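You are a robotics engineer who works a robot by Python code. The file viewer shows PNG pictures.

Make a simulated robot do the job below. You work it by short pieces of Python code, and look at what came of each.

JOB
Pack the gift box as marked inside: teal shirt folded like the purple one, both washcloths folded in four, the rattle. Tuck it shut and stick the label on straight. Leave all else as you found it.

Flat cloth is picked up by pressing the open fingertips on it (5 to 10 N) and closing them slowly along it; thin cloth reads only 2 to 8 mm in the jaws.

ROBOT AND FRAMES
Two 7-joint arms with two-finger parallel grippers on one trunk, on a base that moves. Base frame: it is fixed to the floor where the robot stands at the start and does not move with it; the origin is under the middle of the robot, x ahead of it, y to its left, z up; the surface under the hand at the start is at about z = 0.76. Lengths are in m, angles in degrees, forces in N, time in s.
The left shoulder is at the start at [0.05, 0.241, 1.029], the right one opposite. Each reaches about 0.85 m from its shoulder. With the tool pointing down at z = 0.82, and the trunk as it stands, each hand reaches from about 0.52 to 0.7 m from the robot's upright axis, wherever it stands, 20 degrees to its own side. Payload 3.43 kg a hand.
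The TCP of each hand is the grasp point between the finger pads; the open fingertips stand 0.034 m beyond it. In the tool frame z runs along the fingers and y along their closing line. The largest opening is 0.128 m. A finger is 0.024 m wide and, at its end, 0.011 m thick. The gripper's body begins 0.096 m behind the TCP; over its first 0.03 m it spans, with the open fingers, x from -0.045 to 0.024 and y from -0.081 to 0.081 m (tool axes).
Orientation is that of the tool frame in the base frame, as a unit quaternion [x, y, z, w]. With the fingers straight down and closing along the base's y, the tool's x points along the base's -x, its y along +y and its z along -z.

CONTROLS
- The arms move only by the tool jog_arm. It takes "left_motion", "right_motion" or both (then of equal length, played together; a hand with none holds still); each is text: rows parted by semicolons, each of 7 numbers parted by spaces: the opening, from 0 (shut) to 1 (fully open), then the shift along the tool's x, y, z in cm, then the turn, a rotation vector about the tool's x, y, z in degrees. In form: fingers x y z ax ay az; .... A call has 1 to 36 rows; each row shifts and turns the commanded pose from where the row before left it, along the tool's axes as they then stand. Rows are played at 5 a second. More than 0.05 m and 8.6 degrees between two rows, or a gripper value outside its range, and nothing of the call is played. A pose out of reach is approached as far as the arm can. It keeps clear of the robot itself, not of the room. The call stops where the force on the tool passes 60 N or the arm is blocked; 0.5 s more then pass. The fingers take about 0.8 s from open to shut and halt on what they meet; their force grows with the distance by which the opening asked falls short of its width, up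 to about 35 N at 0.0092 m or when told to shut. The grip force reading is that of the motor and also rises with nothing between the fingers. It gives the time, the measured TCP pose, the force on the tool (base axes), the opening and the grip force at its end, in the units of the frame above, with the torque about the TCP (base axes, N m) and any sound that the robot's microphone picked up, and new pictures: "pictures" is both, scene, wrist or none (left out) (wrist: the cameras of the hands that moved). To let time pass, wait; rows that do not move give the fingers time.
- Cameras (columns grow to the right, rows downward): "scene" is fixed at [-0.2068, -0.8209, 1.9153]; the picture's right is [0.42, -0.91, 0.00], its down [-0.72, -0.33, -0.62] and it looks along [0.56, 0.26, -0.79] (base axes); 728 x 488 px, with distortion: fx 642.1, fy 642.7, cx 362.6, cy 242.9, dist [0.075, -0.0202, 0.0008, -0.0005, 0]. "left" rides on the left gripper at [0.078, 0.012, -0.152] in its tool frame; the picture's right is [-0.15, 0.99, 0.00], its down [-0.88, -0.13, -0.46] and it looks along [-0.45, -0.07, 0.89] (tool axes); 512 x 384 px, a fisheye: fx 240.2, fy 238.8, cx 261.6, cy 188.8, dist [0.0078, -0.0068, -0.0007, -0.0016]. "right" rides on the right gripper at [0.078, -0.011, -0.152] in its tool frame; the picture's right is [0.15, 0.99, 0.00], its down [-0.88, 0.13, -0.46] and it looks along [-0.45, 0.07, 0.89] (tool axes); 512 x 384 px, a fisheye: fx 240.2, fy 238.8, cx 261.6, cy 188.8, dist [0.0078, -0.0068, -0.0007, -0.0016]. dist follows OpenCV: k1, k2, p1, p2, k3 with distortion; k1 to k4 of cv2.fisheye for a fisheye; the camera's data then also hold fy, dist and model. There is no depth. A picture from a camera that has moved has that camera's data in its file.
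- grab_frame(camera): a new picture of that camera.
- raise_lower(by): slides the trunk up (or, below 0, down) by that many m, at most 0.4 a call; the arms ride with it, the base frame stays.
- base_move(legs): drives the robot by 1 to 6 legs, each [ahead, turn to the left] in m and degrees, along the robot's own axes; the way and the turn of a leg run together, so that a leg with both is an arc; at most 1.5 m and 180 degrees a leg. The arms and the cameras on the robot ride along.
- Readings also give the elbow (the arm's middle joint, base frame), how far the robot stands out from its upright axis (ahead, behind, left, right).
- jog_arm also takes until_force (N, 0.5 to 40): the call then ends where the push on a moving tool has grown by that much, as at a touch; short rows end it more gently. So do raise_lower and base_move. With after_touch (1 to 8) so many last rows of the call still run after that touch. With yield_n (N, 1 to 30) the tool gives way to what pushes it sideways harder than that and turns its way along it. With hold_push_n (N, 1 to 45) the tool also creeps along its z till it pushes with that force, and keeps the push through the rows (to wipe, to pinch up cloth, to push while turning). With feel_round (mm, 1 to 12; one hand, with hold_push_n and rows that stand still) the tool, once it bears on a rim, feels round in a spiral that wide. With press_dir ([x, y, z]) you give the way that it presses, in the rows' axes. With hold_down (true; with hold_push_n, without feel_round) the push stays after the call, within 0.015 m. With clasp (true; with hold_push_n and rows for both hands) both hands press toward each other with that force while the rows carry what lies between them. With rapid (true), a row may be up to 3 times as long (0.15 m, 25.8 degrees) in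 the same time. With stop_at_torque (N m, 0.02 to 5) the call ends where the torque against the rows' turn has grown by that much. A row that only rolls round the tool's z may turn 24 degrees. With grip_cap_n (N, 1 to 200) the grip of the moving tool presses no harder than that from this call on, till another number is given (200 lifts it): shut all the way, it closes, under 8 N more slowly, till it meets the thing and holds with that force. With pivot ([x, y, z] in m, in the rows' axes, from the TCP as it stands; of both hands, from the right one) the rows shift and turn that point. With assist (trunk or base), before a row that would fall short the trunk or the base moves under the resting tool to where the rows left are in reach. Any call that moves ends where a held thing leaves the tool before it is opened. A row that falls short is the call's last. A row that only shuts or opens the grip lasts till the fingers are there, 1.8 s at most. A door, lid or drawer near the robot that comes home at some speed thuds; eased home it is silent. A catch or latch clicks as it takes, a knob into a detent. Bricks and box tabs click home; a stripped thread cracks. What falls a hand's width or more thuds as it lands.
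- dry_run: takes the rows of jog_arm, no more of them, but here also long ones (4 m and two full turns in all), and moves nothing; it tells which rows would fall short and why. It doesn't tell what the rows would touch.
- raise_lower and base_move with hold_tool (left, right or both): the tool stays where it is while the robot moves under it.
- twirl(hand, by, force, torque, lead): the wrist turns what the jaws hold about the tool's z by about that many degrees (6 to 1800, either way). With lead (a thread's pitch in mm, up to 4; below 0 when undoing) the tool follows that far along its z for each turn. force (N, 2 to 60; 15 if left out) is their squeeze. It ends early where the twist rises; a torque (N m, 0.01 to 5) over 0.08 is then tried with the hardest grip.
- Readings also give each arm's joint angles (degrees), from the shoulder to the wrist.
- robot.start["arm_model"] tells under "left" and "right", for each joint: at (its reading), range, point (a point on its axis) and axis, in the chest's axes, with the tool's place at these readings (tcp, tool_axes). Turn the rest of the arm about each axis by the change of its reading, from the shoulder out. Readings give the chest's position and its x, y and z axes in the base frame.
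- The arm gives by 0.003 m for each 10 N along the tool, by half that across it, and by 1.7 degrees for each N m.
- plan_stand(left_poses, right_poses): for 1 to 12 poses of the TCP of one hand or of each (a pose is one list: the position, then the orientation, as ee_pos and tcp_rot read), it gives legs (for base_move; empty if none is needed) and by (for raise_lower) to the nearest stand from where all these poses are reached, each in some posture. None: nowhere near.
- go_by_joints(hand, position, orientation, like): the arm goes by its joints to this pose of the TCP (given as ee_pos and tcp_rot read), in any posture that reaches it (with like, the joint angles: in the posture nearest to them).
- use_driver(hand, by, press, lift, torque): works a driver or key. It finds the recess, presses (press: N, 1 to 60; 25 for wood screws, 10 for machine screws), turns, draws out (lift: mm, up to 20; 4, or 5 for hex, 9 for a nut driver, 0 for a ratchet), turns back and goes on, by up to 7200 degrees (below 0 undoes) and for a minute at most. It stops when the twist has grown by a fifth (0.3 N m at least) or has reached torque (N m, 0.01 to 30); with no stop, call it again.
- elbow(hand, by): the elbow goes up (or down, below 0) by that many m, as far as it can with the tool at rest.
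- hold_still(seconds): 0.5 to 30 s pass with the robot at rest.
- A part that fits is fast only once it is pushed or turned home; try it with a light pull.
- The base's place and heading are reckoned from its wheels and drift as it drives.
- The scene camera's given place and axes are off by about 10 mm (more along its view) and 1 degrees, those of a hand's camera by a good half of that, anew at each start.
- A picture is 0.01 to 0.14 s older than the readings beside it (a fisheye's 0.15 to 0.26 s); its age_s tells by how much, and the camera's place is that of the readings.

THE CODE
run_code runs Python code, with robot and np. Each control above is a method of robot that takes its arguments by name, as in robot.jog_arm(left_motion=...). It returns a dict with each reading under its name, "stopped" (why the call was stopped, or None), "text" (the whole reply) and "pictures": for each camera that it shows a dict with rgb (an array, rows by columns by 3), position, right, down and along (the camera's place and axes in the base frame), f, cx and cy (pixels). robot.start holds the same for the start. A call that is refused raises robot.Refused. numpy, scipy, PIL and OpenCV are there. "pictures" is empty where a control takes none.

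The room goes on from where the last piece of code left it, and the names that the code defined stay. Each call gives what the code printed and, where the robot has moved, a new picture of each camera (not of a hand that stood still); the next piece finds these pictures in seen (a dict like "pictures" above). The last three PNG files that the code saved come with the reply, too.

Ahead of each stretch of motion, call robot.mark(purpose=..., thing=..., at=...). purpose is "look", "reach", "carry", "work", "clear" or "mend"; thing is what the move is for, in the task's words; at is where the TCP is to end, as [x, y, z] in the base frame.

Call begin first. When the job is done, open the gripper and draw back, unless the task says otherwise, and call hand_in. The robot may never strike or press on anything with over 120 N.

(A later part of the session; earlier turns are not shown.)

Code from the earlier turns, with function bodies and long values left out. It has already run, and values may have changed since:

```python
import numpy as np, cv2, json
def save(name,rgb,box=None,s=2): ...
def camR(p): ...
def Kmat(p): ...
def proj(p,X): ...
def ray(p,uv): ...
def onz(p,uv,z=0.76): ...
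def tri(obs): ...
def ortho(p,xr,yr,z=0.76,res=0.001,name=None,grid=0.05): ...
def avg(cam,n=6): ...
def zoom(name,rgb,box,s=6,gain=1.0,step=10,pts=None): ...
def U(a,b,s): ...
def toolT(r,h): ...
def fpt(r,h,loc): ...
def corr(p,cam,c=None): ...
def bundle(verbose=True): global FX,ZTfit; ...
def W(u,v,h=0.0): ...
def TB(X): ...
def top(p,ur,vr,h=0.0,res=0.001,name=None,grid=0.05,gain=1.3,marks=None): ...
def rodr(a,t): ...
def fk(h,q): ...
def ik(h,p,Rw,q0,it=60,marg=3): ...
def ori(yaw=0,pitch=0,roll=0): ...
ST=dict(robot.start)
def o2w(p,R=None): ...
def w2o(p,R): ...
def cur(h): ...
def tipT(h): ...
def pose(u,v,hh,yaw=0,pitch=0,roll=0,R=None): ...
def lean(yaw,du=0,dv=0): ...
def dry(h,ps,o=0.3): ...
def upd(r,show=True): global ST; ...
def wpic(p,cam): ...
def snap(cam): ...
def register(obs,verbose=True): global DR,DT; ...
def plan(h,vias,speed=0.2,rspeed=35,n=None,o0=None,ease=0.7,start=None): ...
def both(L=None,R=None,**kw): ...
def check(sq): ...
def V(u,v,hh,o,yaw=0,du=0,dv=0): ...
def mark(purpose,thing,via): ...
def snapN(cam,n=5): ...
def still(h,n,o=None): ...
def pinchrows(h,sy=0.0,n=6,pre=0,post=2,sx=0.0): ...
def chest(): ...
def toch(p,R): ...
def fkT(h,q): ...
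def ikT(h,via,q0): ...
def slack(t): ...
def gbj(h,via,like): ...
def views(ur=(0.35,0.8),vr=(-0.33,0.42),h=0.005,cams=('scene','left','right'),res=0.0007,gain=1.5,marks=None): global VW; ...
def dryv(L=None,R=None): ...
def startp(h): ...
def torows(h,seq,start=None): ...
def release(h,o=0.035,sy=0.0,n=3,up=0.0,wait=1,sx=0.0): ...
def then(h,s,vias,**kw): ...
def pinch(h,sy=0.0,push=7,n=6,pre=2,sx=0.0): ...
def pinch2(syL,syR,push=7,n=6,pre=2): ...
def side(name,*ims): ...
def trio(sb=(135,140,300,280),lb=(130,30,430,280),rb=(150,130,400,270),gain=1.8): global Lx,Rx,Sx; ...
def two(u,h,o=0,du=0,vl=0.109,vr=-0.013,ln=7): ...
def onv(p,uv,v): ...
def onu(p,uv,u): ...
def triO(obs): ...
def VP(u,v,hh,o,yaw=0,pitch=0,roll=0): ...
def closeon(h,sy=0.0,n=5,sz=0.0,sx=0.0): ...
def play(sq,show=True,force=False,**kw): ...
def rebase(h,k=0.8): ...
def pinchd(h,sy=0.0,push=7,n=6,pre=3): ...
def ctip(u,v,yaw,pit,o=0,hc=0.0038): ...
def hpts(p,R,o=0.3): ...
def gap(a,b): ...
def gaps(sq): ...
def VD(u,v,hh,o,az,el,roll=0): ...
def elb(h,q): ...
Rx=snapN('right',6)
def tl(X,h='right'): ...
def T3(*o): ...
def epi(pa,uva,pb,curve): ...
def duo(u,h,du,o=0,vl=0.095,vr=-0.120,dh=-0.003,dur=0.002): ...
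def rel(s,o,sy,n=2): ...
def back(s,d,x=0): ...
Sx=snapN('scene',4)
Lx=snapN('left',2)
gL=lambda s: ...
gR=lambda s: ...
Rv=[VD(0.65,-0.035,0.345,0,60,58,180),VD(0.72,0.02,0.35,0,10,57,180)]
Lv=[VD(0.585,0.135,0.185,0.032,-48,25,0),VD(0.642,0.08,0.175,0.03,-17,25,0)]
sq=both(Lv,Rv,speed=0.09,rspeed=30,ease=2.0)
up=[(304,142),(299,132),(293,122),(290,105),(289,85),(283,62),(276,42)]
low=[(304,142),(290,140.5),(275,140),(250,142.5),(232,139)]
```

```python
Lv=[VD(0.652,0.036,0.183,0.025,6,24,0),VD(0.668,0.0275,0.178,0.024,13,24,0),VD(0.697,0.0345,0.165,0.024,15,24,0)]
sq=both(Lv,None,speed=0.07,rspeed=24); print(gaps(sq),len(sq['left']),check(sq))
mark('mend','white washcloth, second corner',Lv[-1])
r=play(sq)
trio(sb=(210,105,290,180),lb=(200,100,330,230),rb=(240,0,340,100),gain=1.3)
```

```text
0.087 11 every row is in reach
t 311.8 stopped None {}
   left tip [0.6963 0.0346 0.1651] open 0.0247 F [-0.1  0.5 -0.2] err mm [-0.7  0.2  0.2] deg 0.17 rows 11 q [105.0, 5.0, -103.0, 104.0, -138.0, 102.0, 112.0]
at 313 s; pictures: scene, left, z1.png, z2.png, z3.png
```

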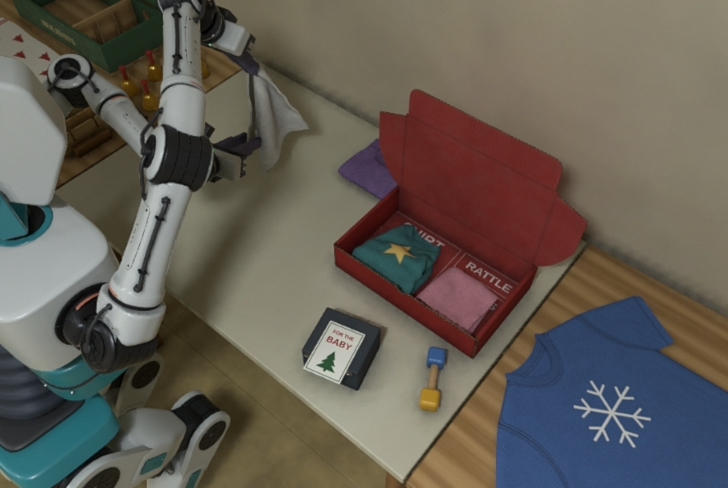

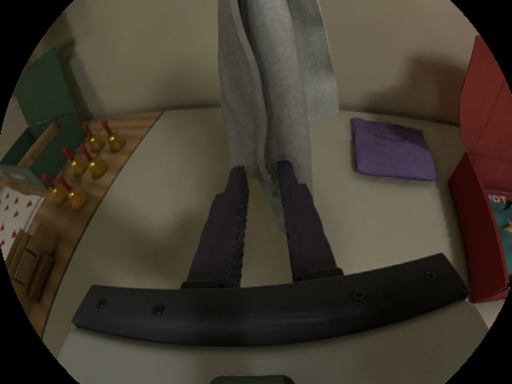

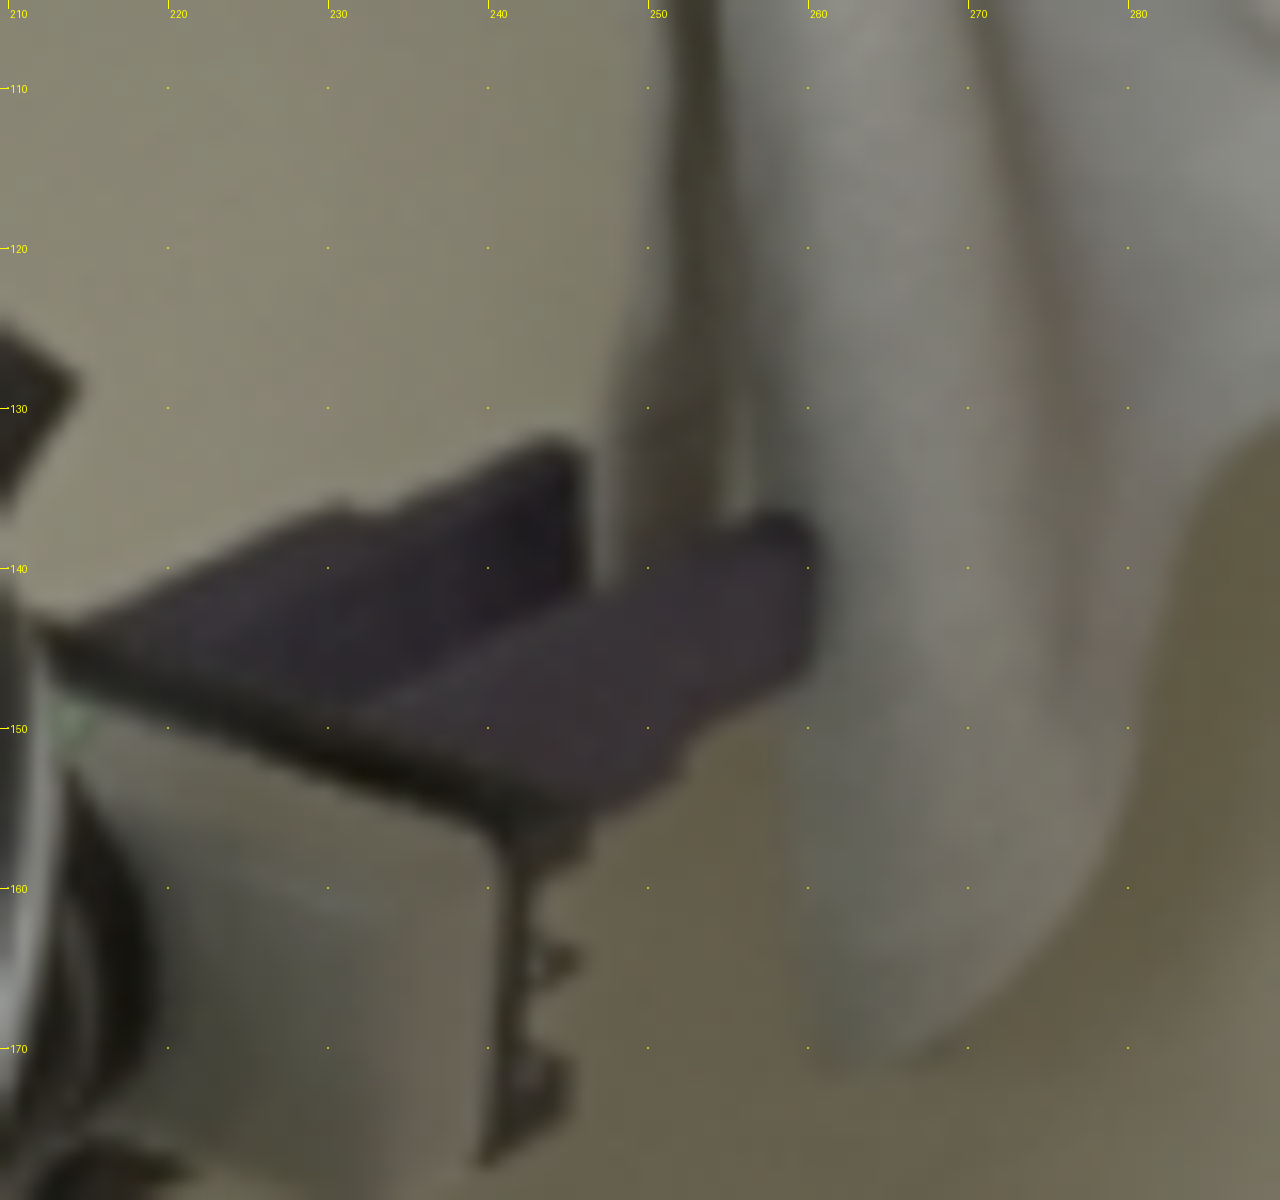

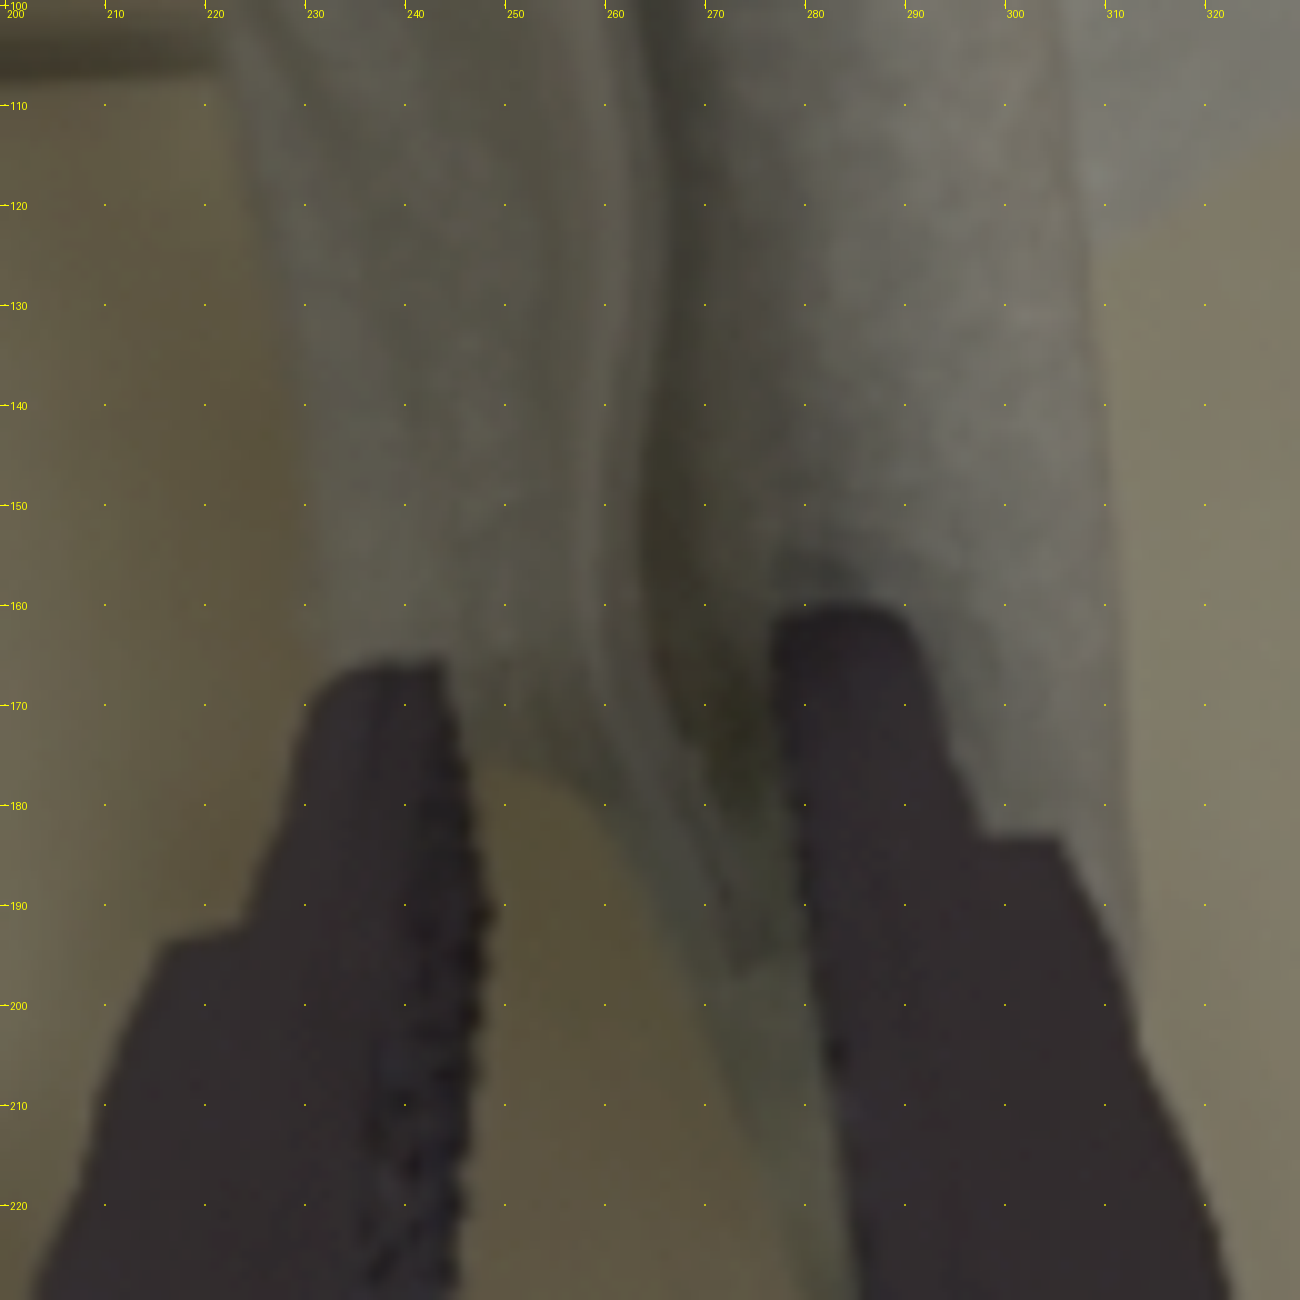

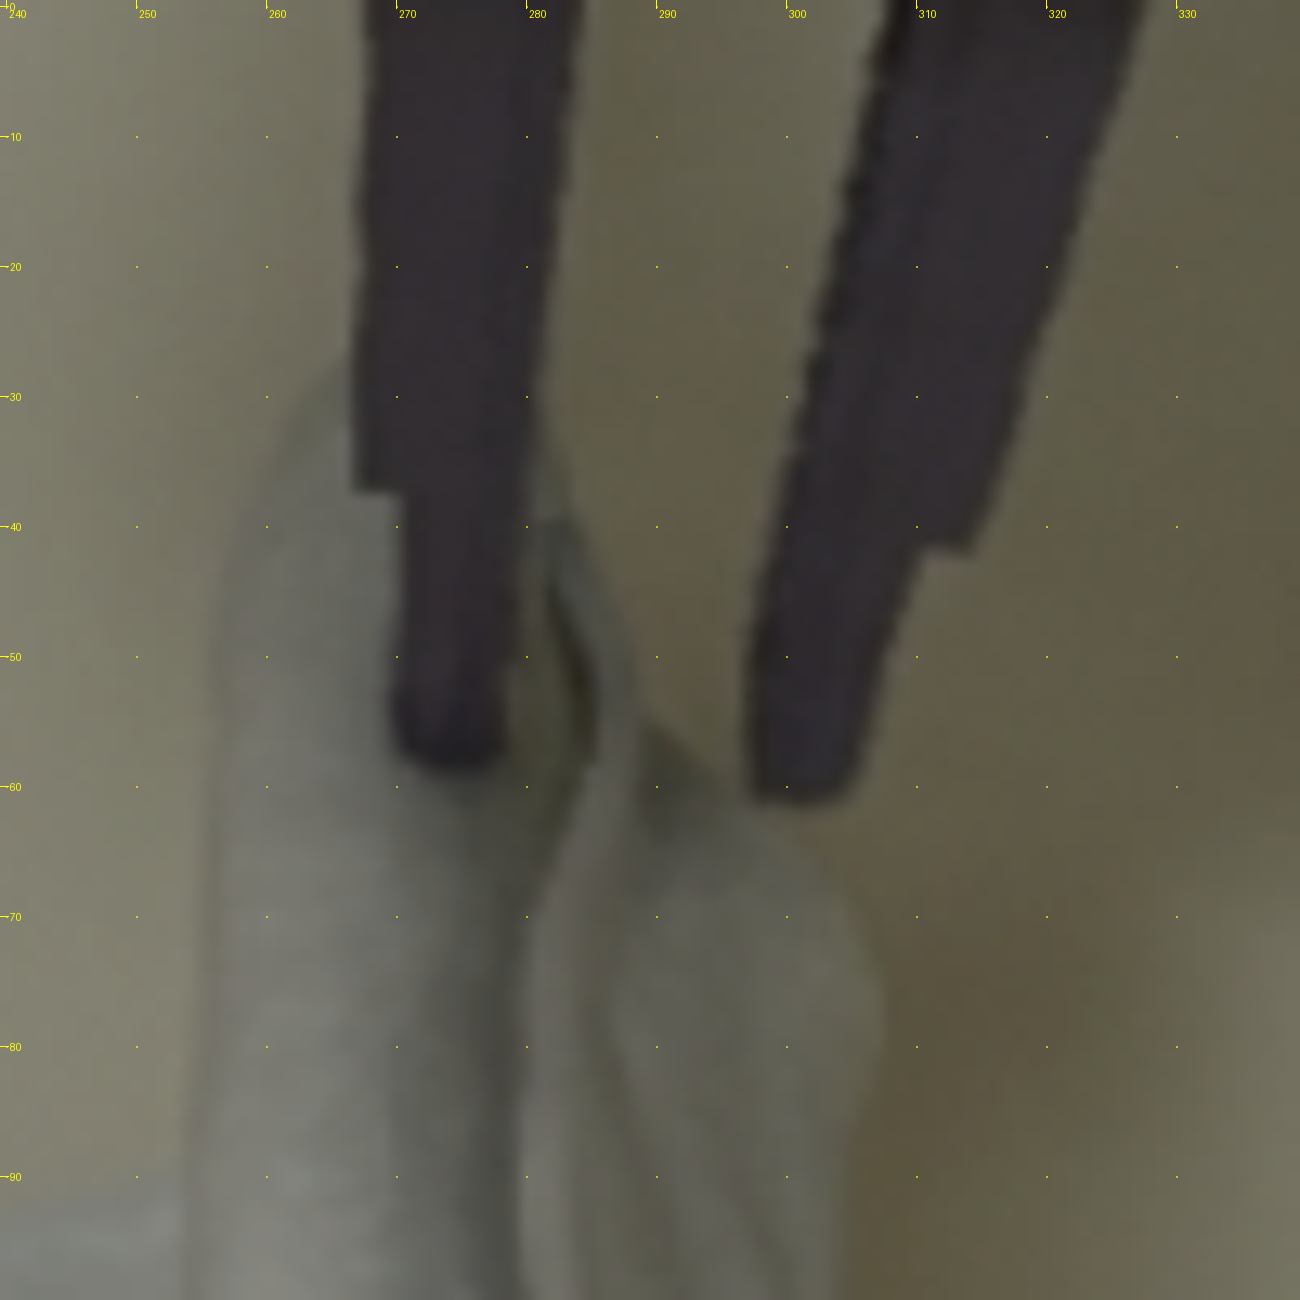

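```python
mark('mend','white washcloth, second corner',(*cur('left'),0))
r=play({'left':closeon('left',n=2,sy=0.003,sz=-0.0015)})
assert 0.001<ST['left_opening']<0.0048, ST['left_opening']
Lv=[VD(0.655,0.055,0.185,0,-10,32,0),VD(0.60,0.09,0.225,0,-40,52,0),V(0.56,0.095,0.275,0,90,12,-3)]
Rv=[VD(0.705,-0.015,0.335,0,25,58,180),VD(0.64,-0.07,0.305,0,55,65,180),V(0.56,-0.114,0.275,0,90,12,5)]
sq=both(Lv,Rv,speed=0.08,rspeed=30,ease=1.2); print(gaps(sq),len(sq['left']),check(sq))
gL=lambda s:s[0]+s[1]@np.array([0.012,0,0.016]); gR=lambda s:s[0]+s[1]@np.array([-0.012,0,0.016])
d=np.round([np.linalg.norm(gL(a)-gR(b)) for a,b in zip(sq['left'],sq['right'])],3); print(d); assert d.max()<0.197
mark('work','white washcloth, spread',Lv[-1])
r=play(sq)
trio(sb=(140,100,320,260),lb=(150,0,400,260),rb=(150,0,400,260),gain=1.3)
```

```text
t 314.2 stopped None {'left_mean force': [0.41, -0.35, -0.08], 'right_mean force': [0.22, -0.31, -0.24]}
   left tip [0.6975 0.0306 0.1645] open 0.0026 F [-0.3 -0.4 -0.3] err mm [ 1.6 -0.7 -1.1] deg 0.22 rows 4 q [108.0, 4.0, -104.0, 104.0, -136.0, 101.0, 114.0]
0.083 23 every row is in reach
[0.19  0.187 0.183 0.18  0.178 0.176 0.176 0.177 0.18  0.182 0.184 0.182
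 0.18  0.178 0.177 0.177 0.178 0.179 0.181 0.183 0.185 0.187 0.188]
t 319.8 stopped None {}
   left tip [0.56   0.0966 0.2745] open 0.0026 F [-0.6 -0.1  0.3] err mm [-0.1  1.5 -0.5] deg 0.18 rows 23 q [127.0, 26.0, -87.0, 92.0, -66.0, 100.0, -20.0]
   right tip [ 0.5611 -0.115   0.2752] open 0.0036 F [-0.2  0.   0.2] err mm [ 1.2 -1.1  0.2] deg 0.31 rows 23 q [141.0, 34.0, -106.0, 95.0, 125.0, -90.0, -32.0]
at 322 s; pictures: scene, right, left, z1.png, z2.png, z3.png
```

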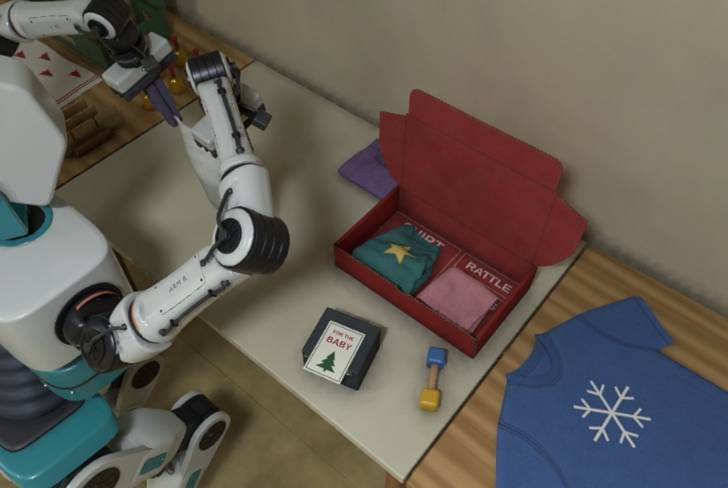

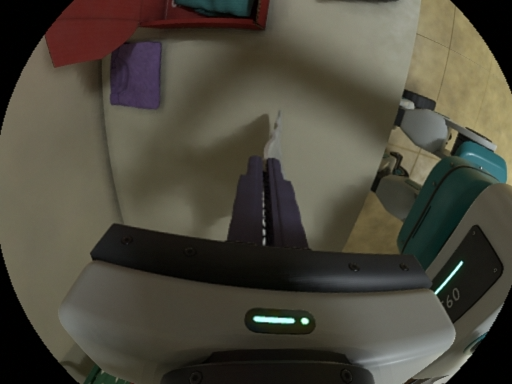

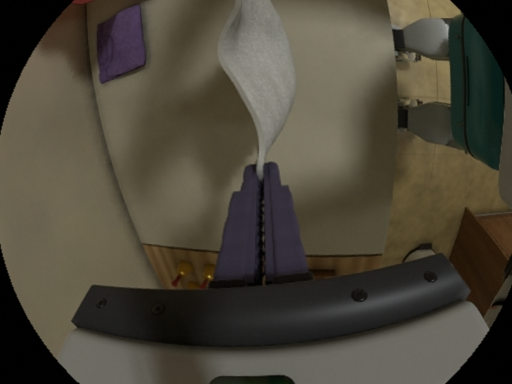

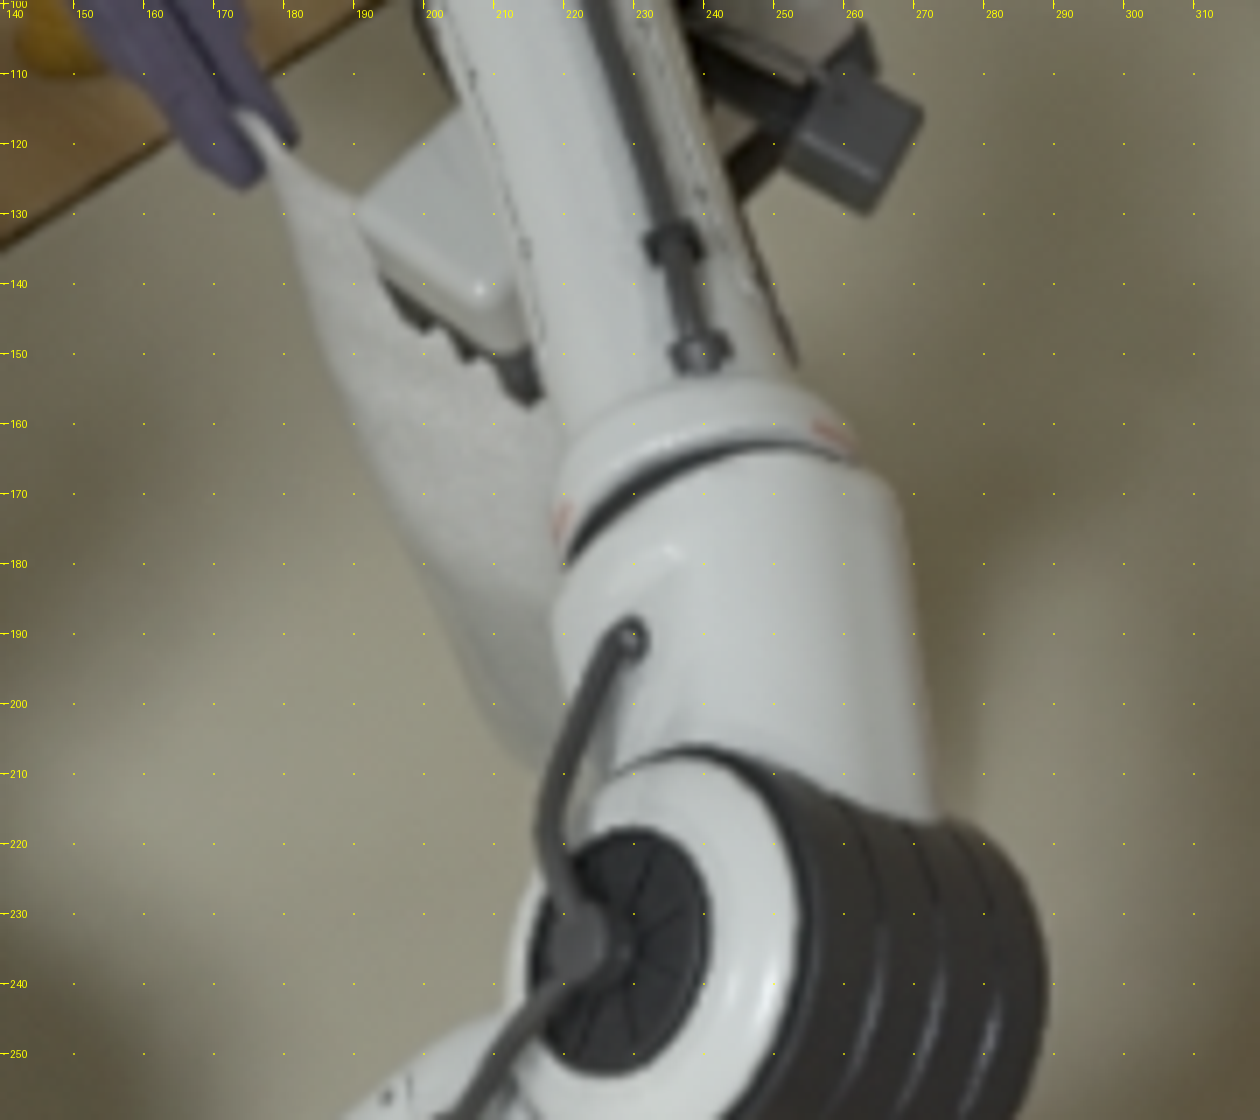

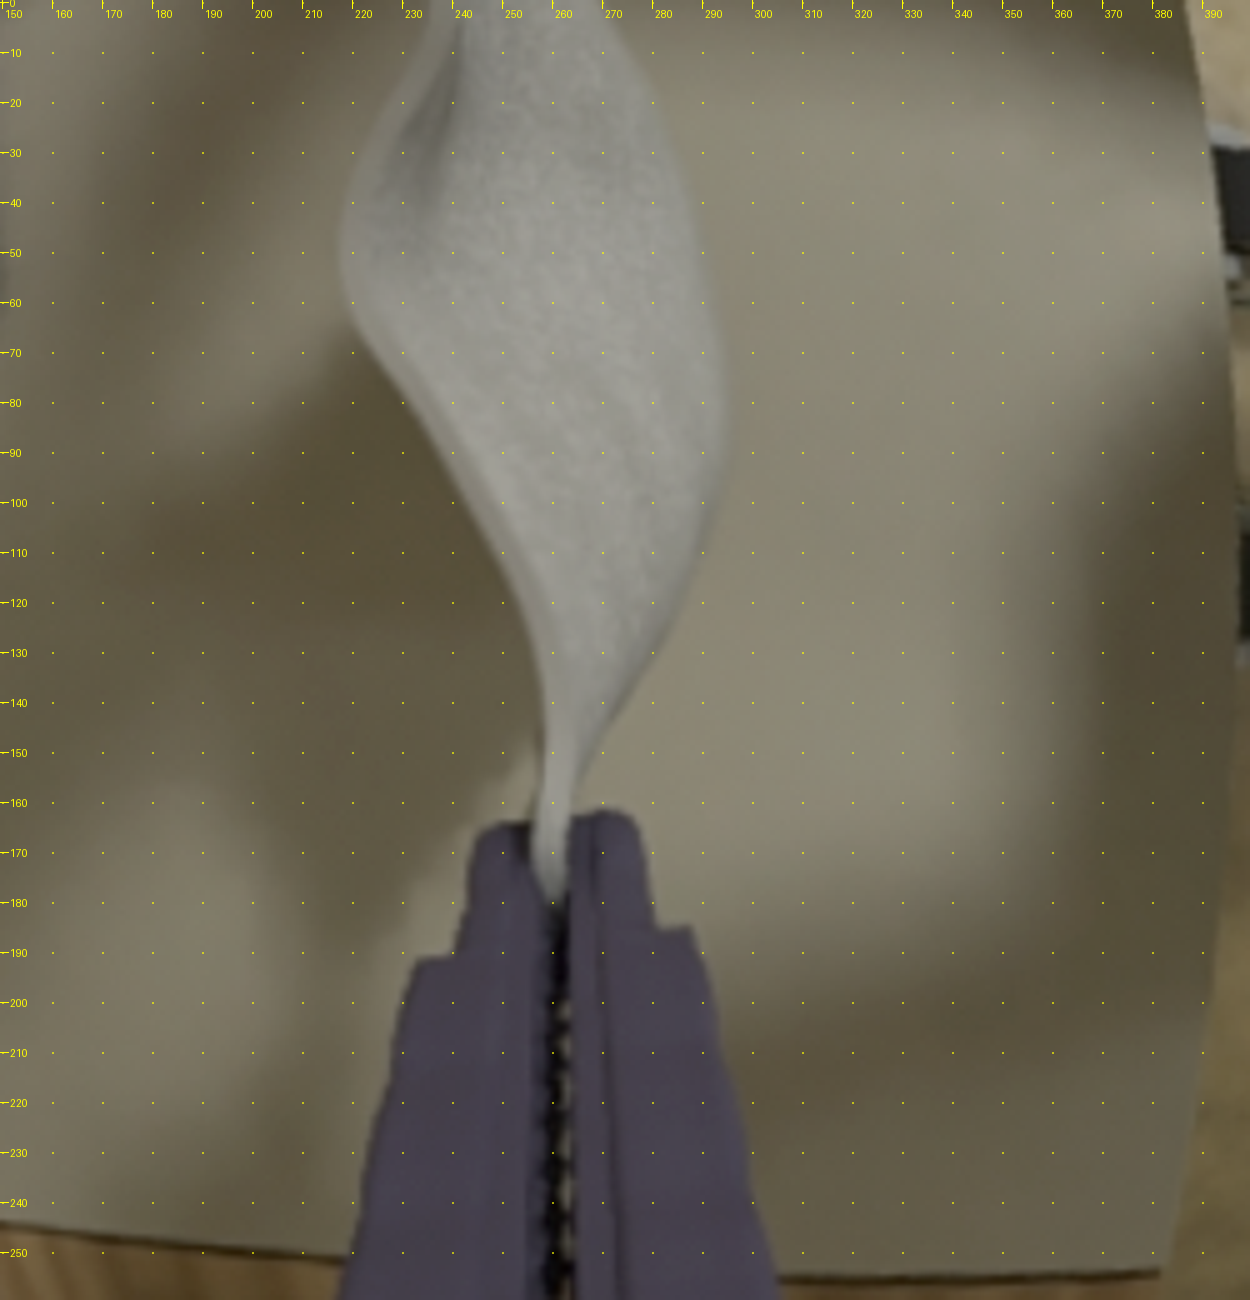

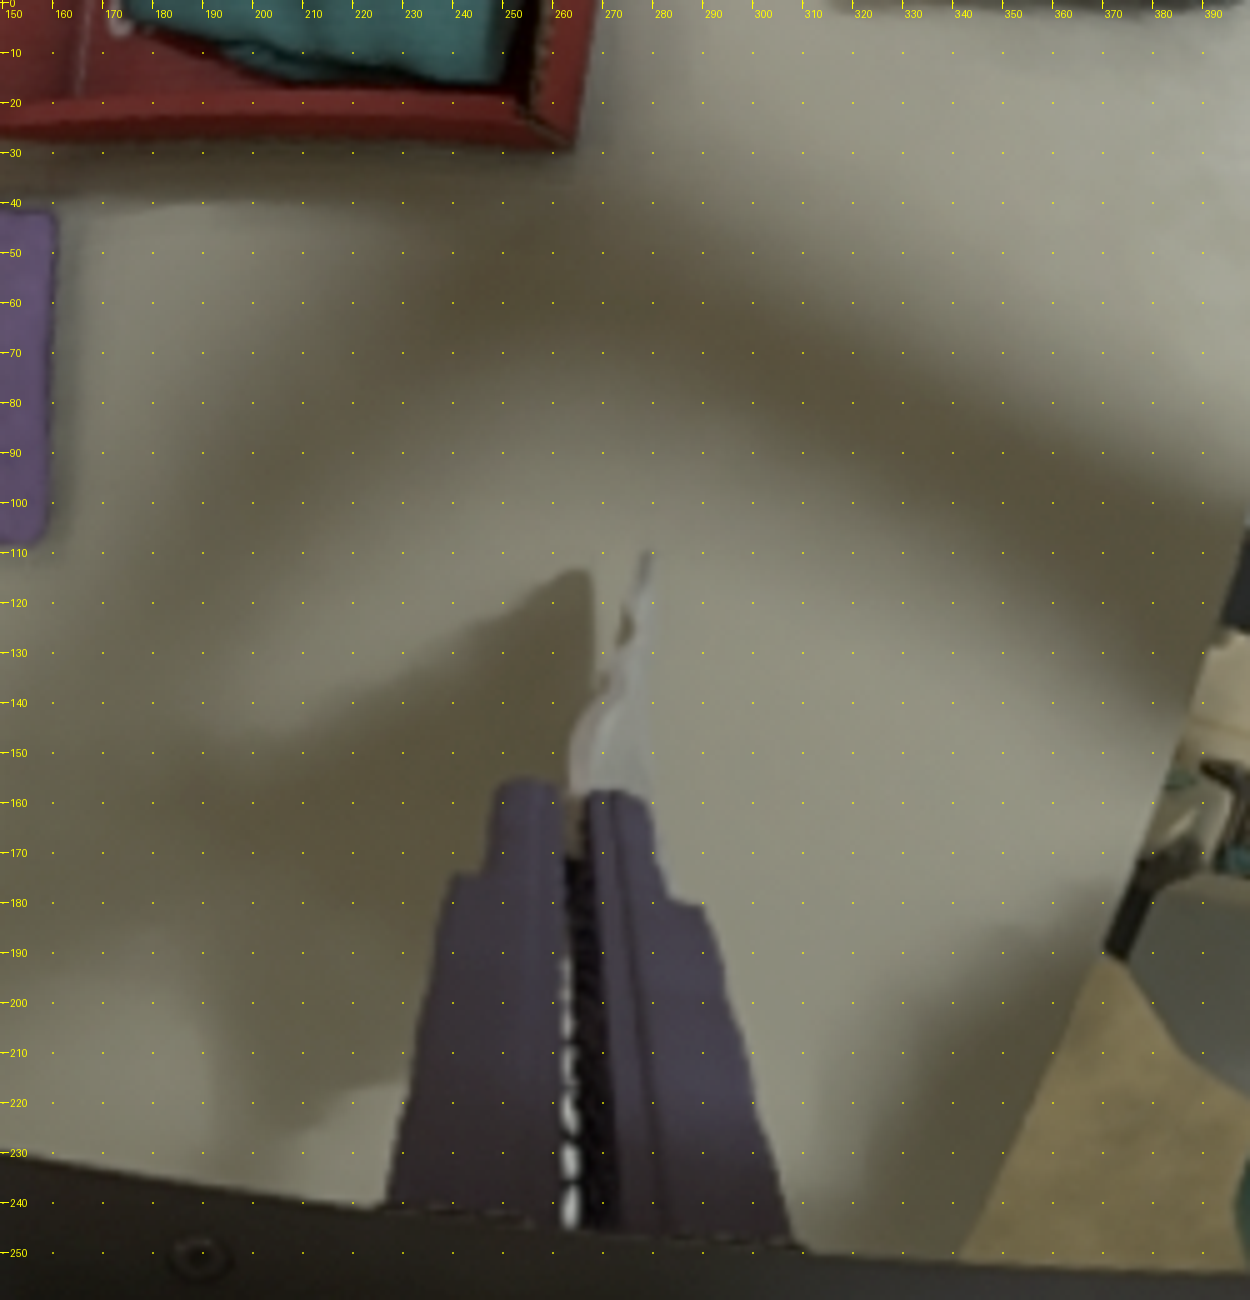

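```python
Lv=[V(0.56,0.104,0.275,0,90,8,-1)]; Rv=[V(0.56,-0.122,0.275,0,90,8,3)]
sq=both(Lv,Rv,n=3)
mark('work','white washcloth, spread',Lv[-1])
r=play(sq)
trio(sb=(160,100,280,240),lb=(180,0,340,200),rb=(150,60,400,260),gain=1.3)
```

```text
t 323.3 stopped None {}
   left tip [0.5574 0.1029 0.2761] open 0.0026 F [ 0.6 -0.9  0.8] err mm [-2.9 -1.1  1. ] deg 0.57 rows 3 q [126.0, 25.0, -87.0, 87.0, -64.0, 104.0, -23.0]
   right tip [ 0.5592 -0.1213  0.2739] open 0.0036 F [-0.4 -0.1  0.3] err mm [-1.   0.8 -1.1] deg 0.43 rows 3 q [140.0, 32.0, -106.0, 91.0, 126.0, -94.0, -34.0]
at 324 s; pictures: scene, right, left, z1.png, z2.png, z3.png
```

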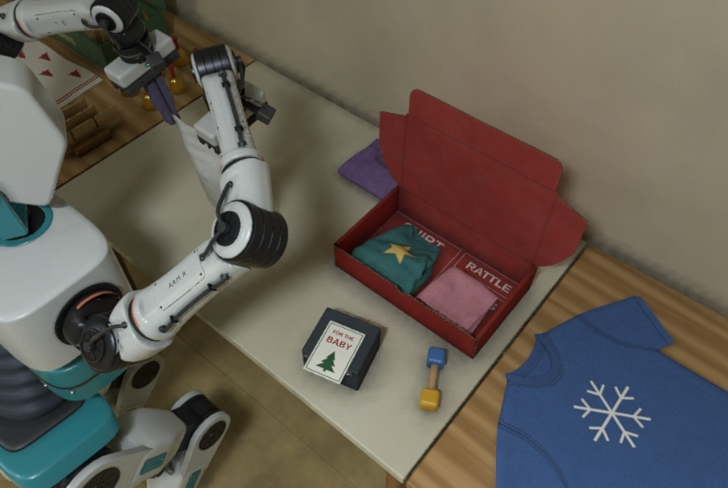

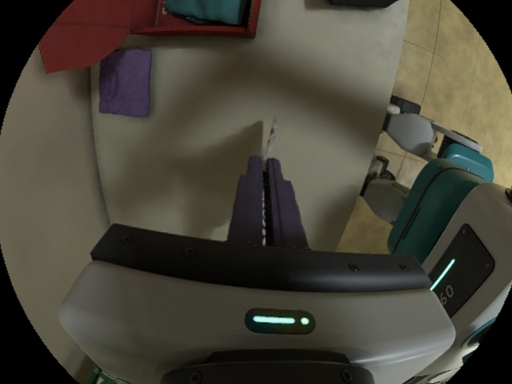

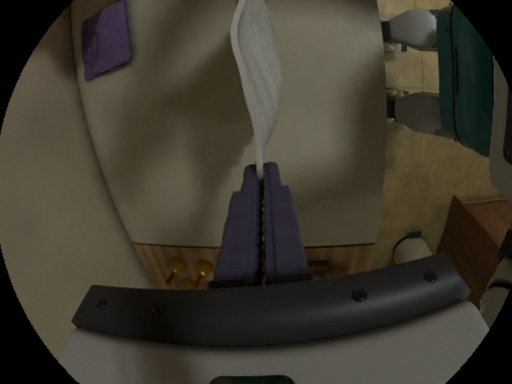

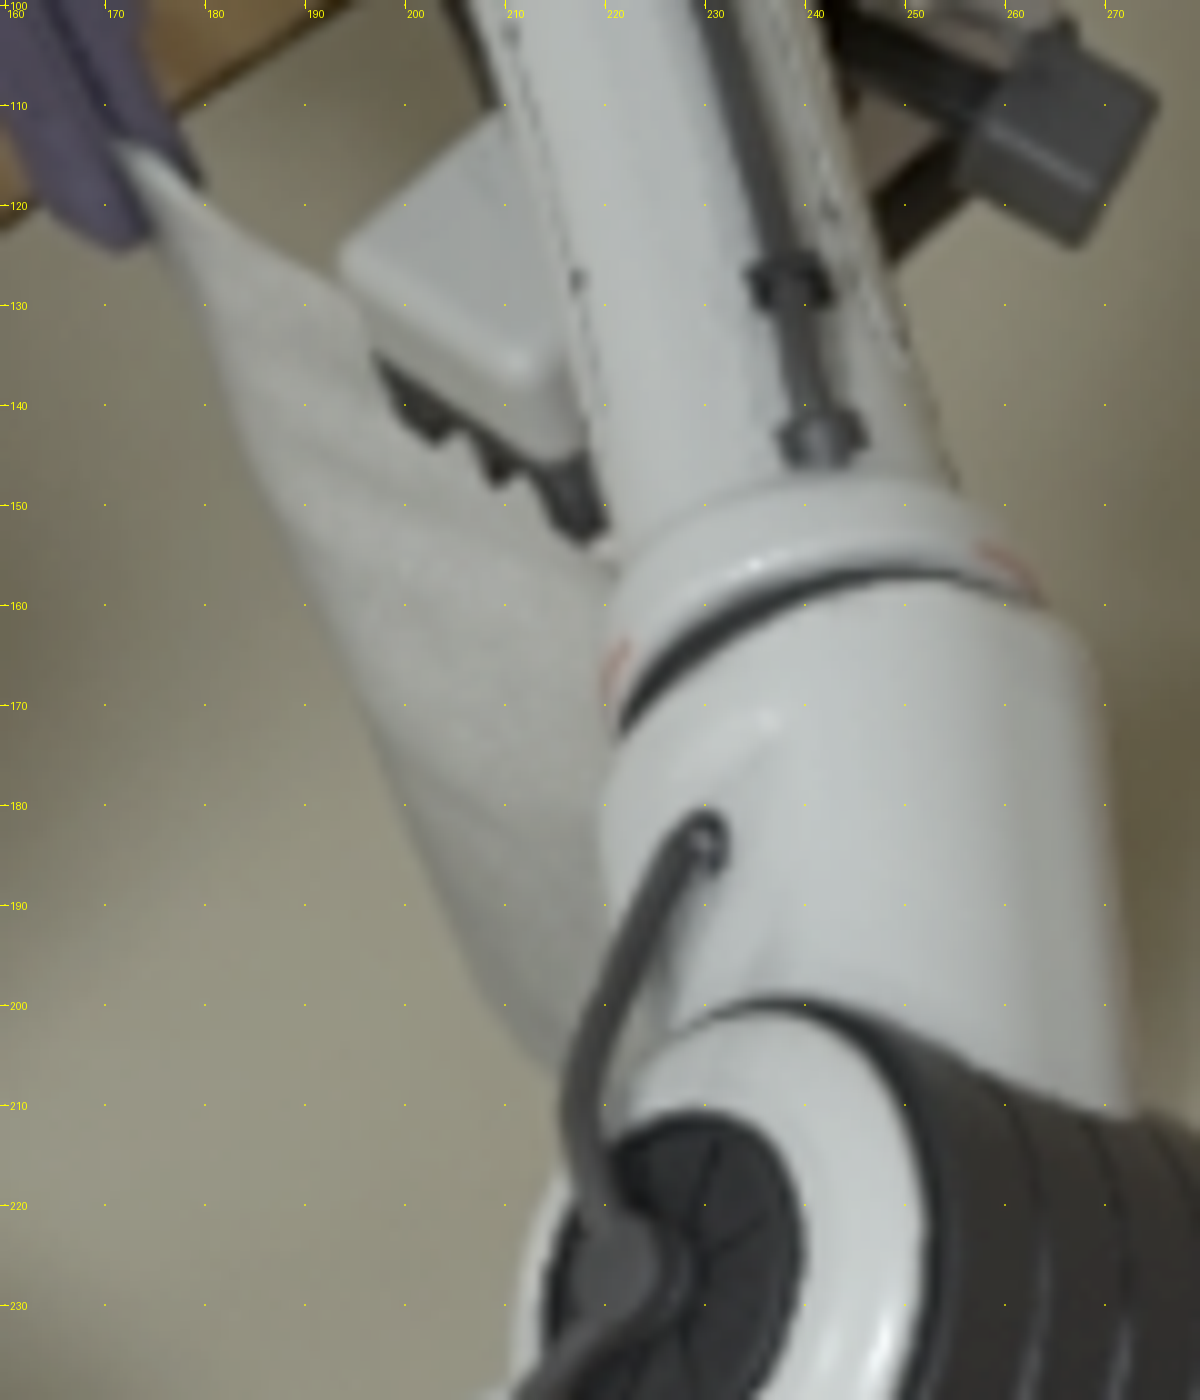

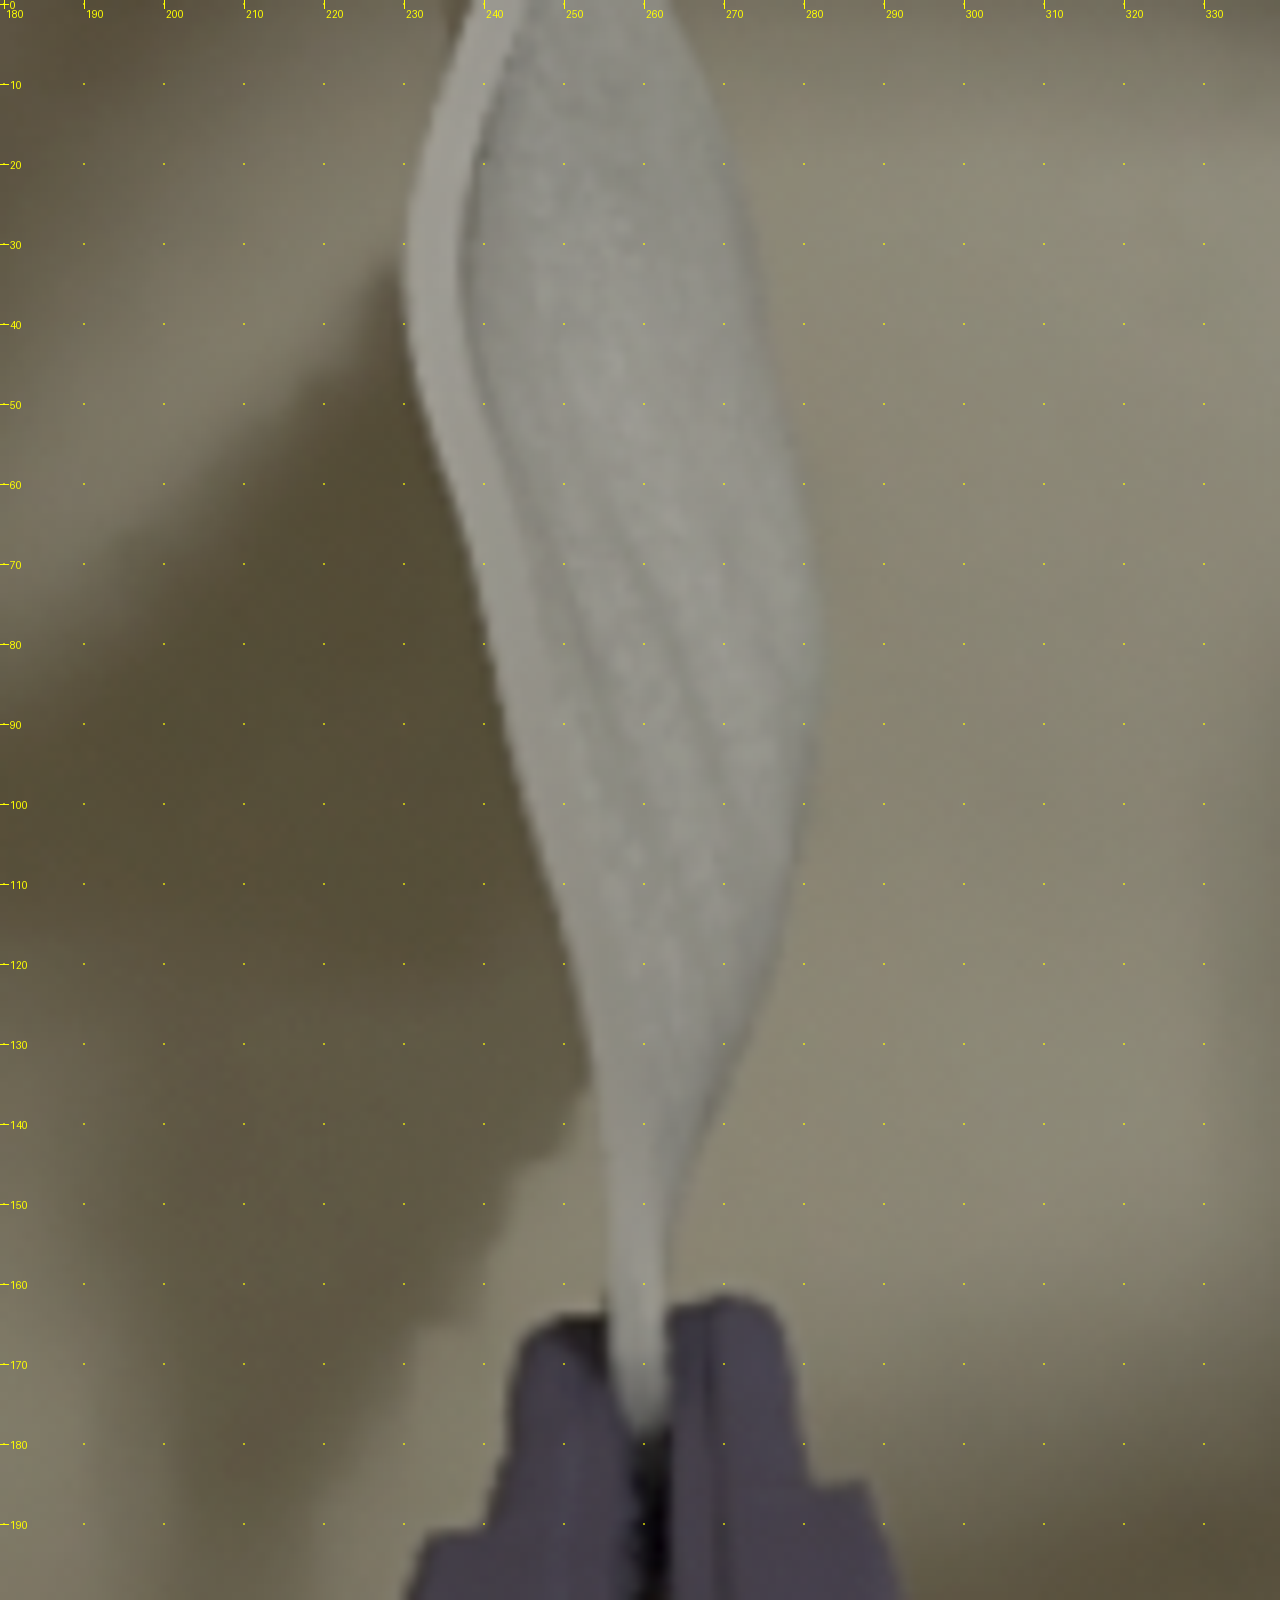

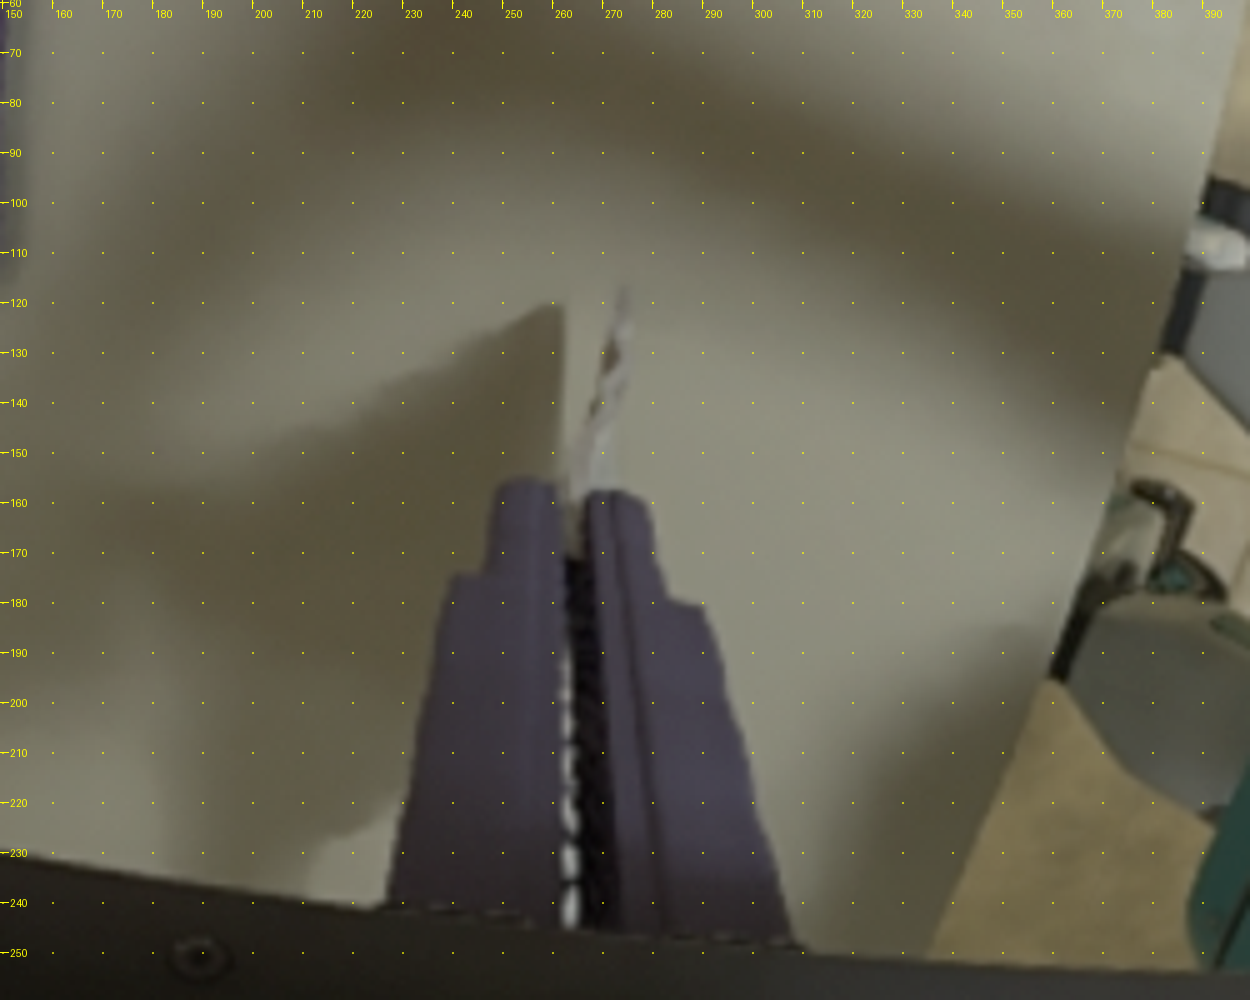

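```python
Sx=snapN('scene',8)
p,R=cur('left')
pts=[p+R@np.array(q) for q in((-0.012,0,0.034),(0.012,0,0.034),(-0.012,0,0.012),(0.012,0,0.012))]+[p+R@np.array([-0.012,0,0.034])-[0,0,z] for z in(0.05,0.1,0.15,0.2,0.23)]
uv=proj(Sx,np.array(pts)); print(uv.round(1))
zoom('z1.png',Sx['rgb'],(155,100,235,215),12,1.1,pts=uv)
print([TB(onu(Sx,q,0.555)).round(3).ravel() for q in((176,123),(184,143),(196,172),(208,198),(215,207))])
top(Lx,(0.45,1.0),(-0.25,0.41),0.002,0.0007,'o2.png',gain=1.0)
top(Rx,(0.45,1.0),(-0.25,0.41),0.002,0.0007,'o3.png',gain=1.0)
```

```text
[[168.3 116.3]
 [176.  121.2]
 [164.3 108.7]
 [172.1 113.6]
 [174.1 134.7]
 [179.4 151.9]
 [184.5 168.2]
 [189.3 183.7]
 [192.1 192.5]]
[array([ 0.513,  0.23 , -0.484]), array([ 0.515,  0.222, -0.534]), array([ 0.519,  0.209, -0.612]), array([ 0.523,  0.191, -0.683]), array([ 0.528,  0.173, -0.701])]
at 324 s; pictures: z1.png, o2.png, o3.png
```

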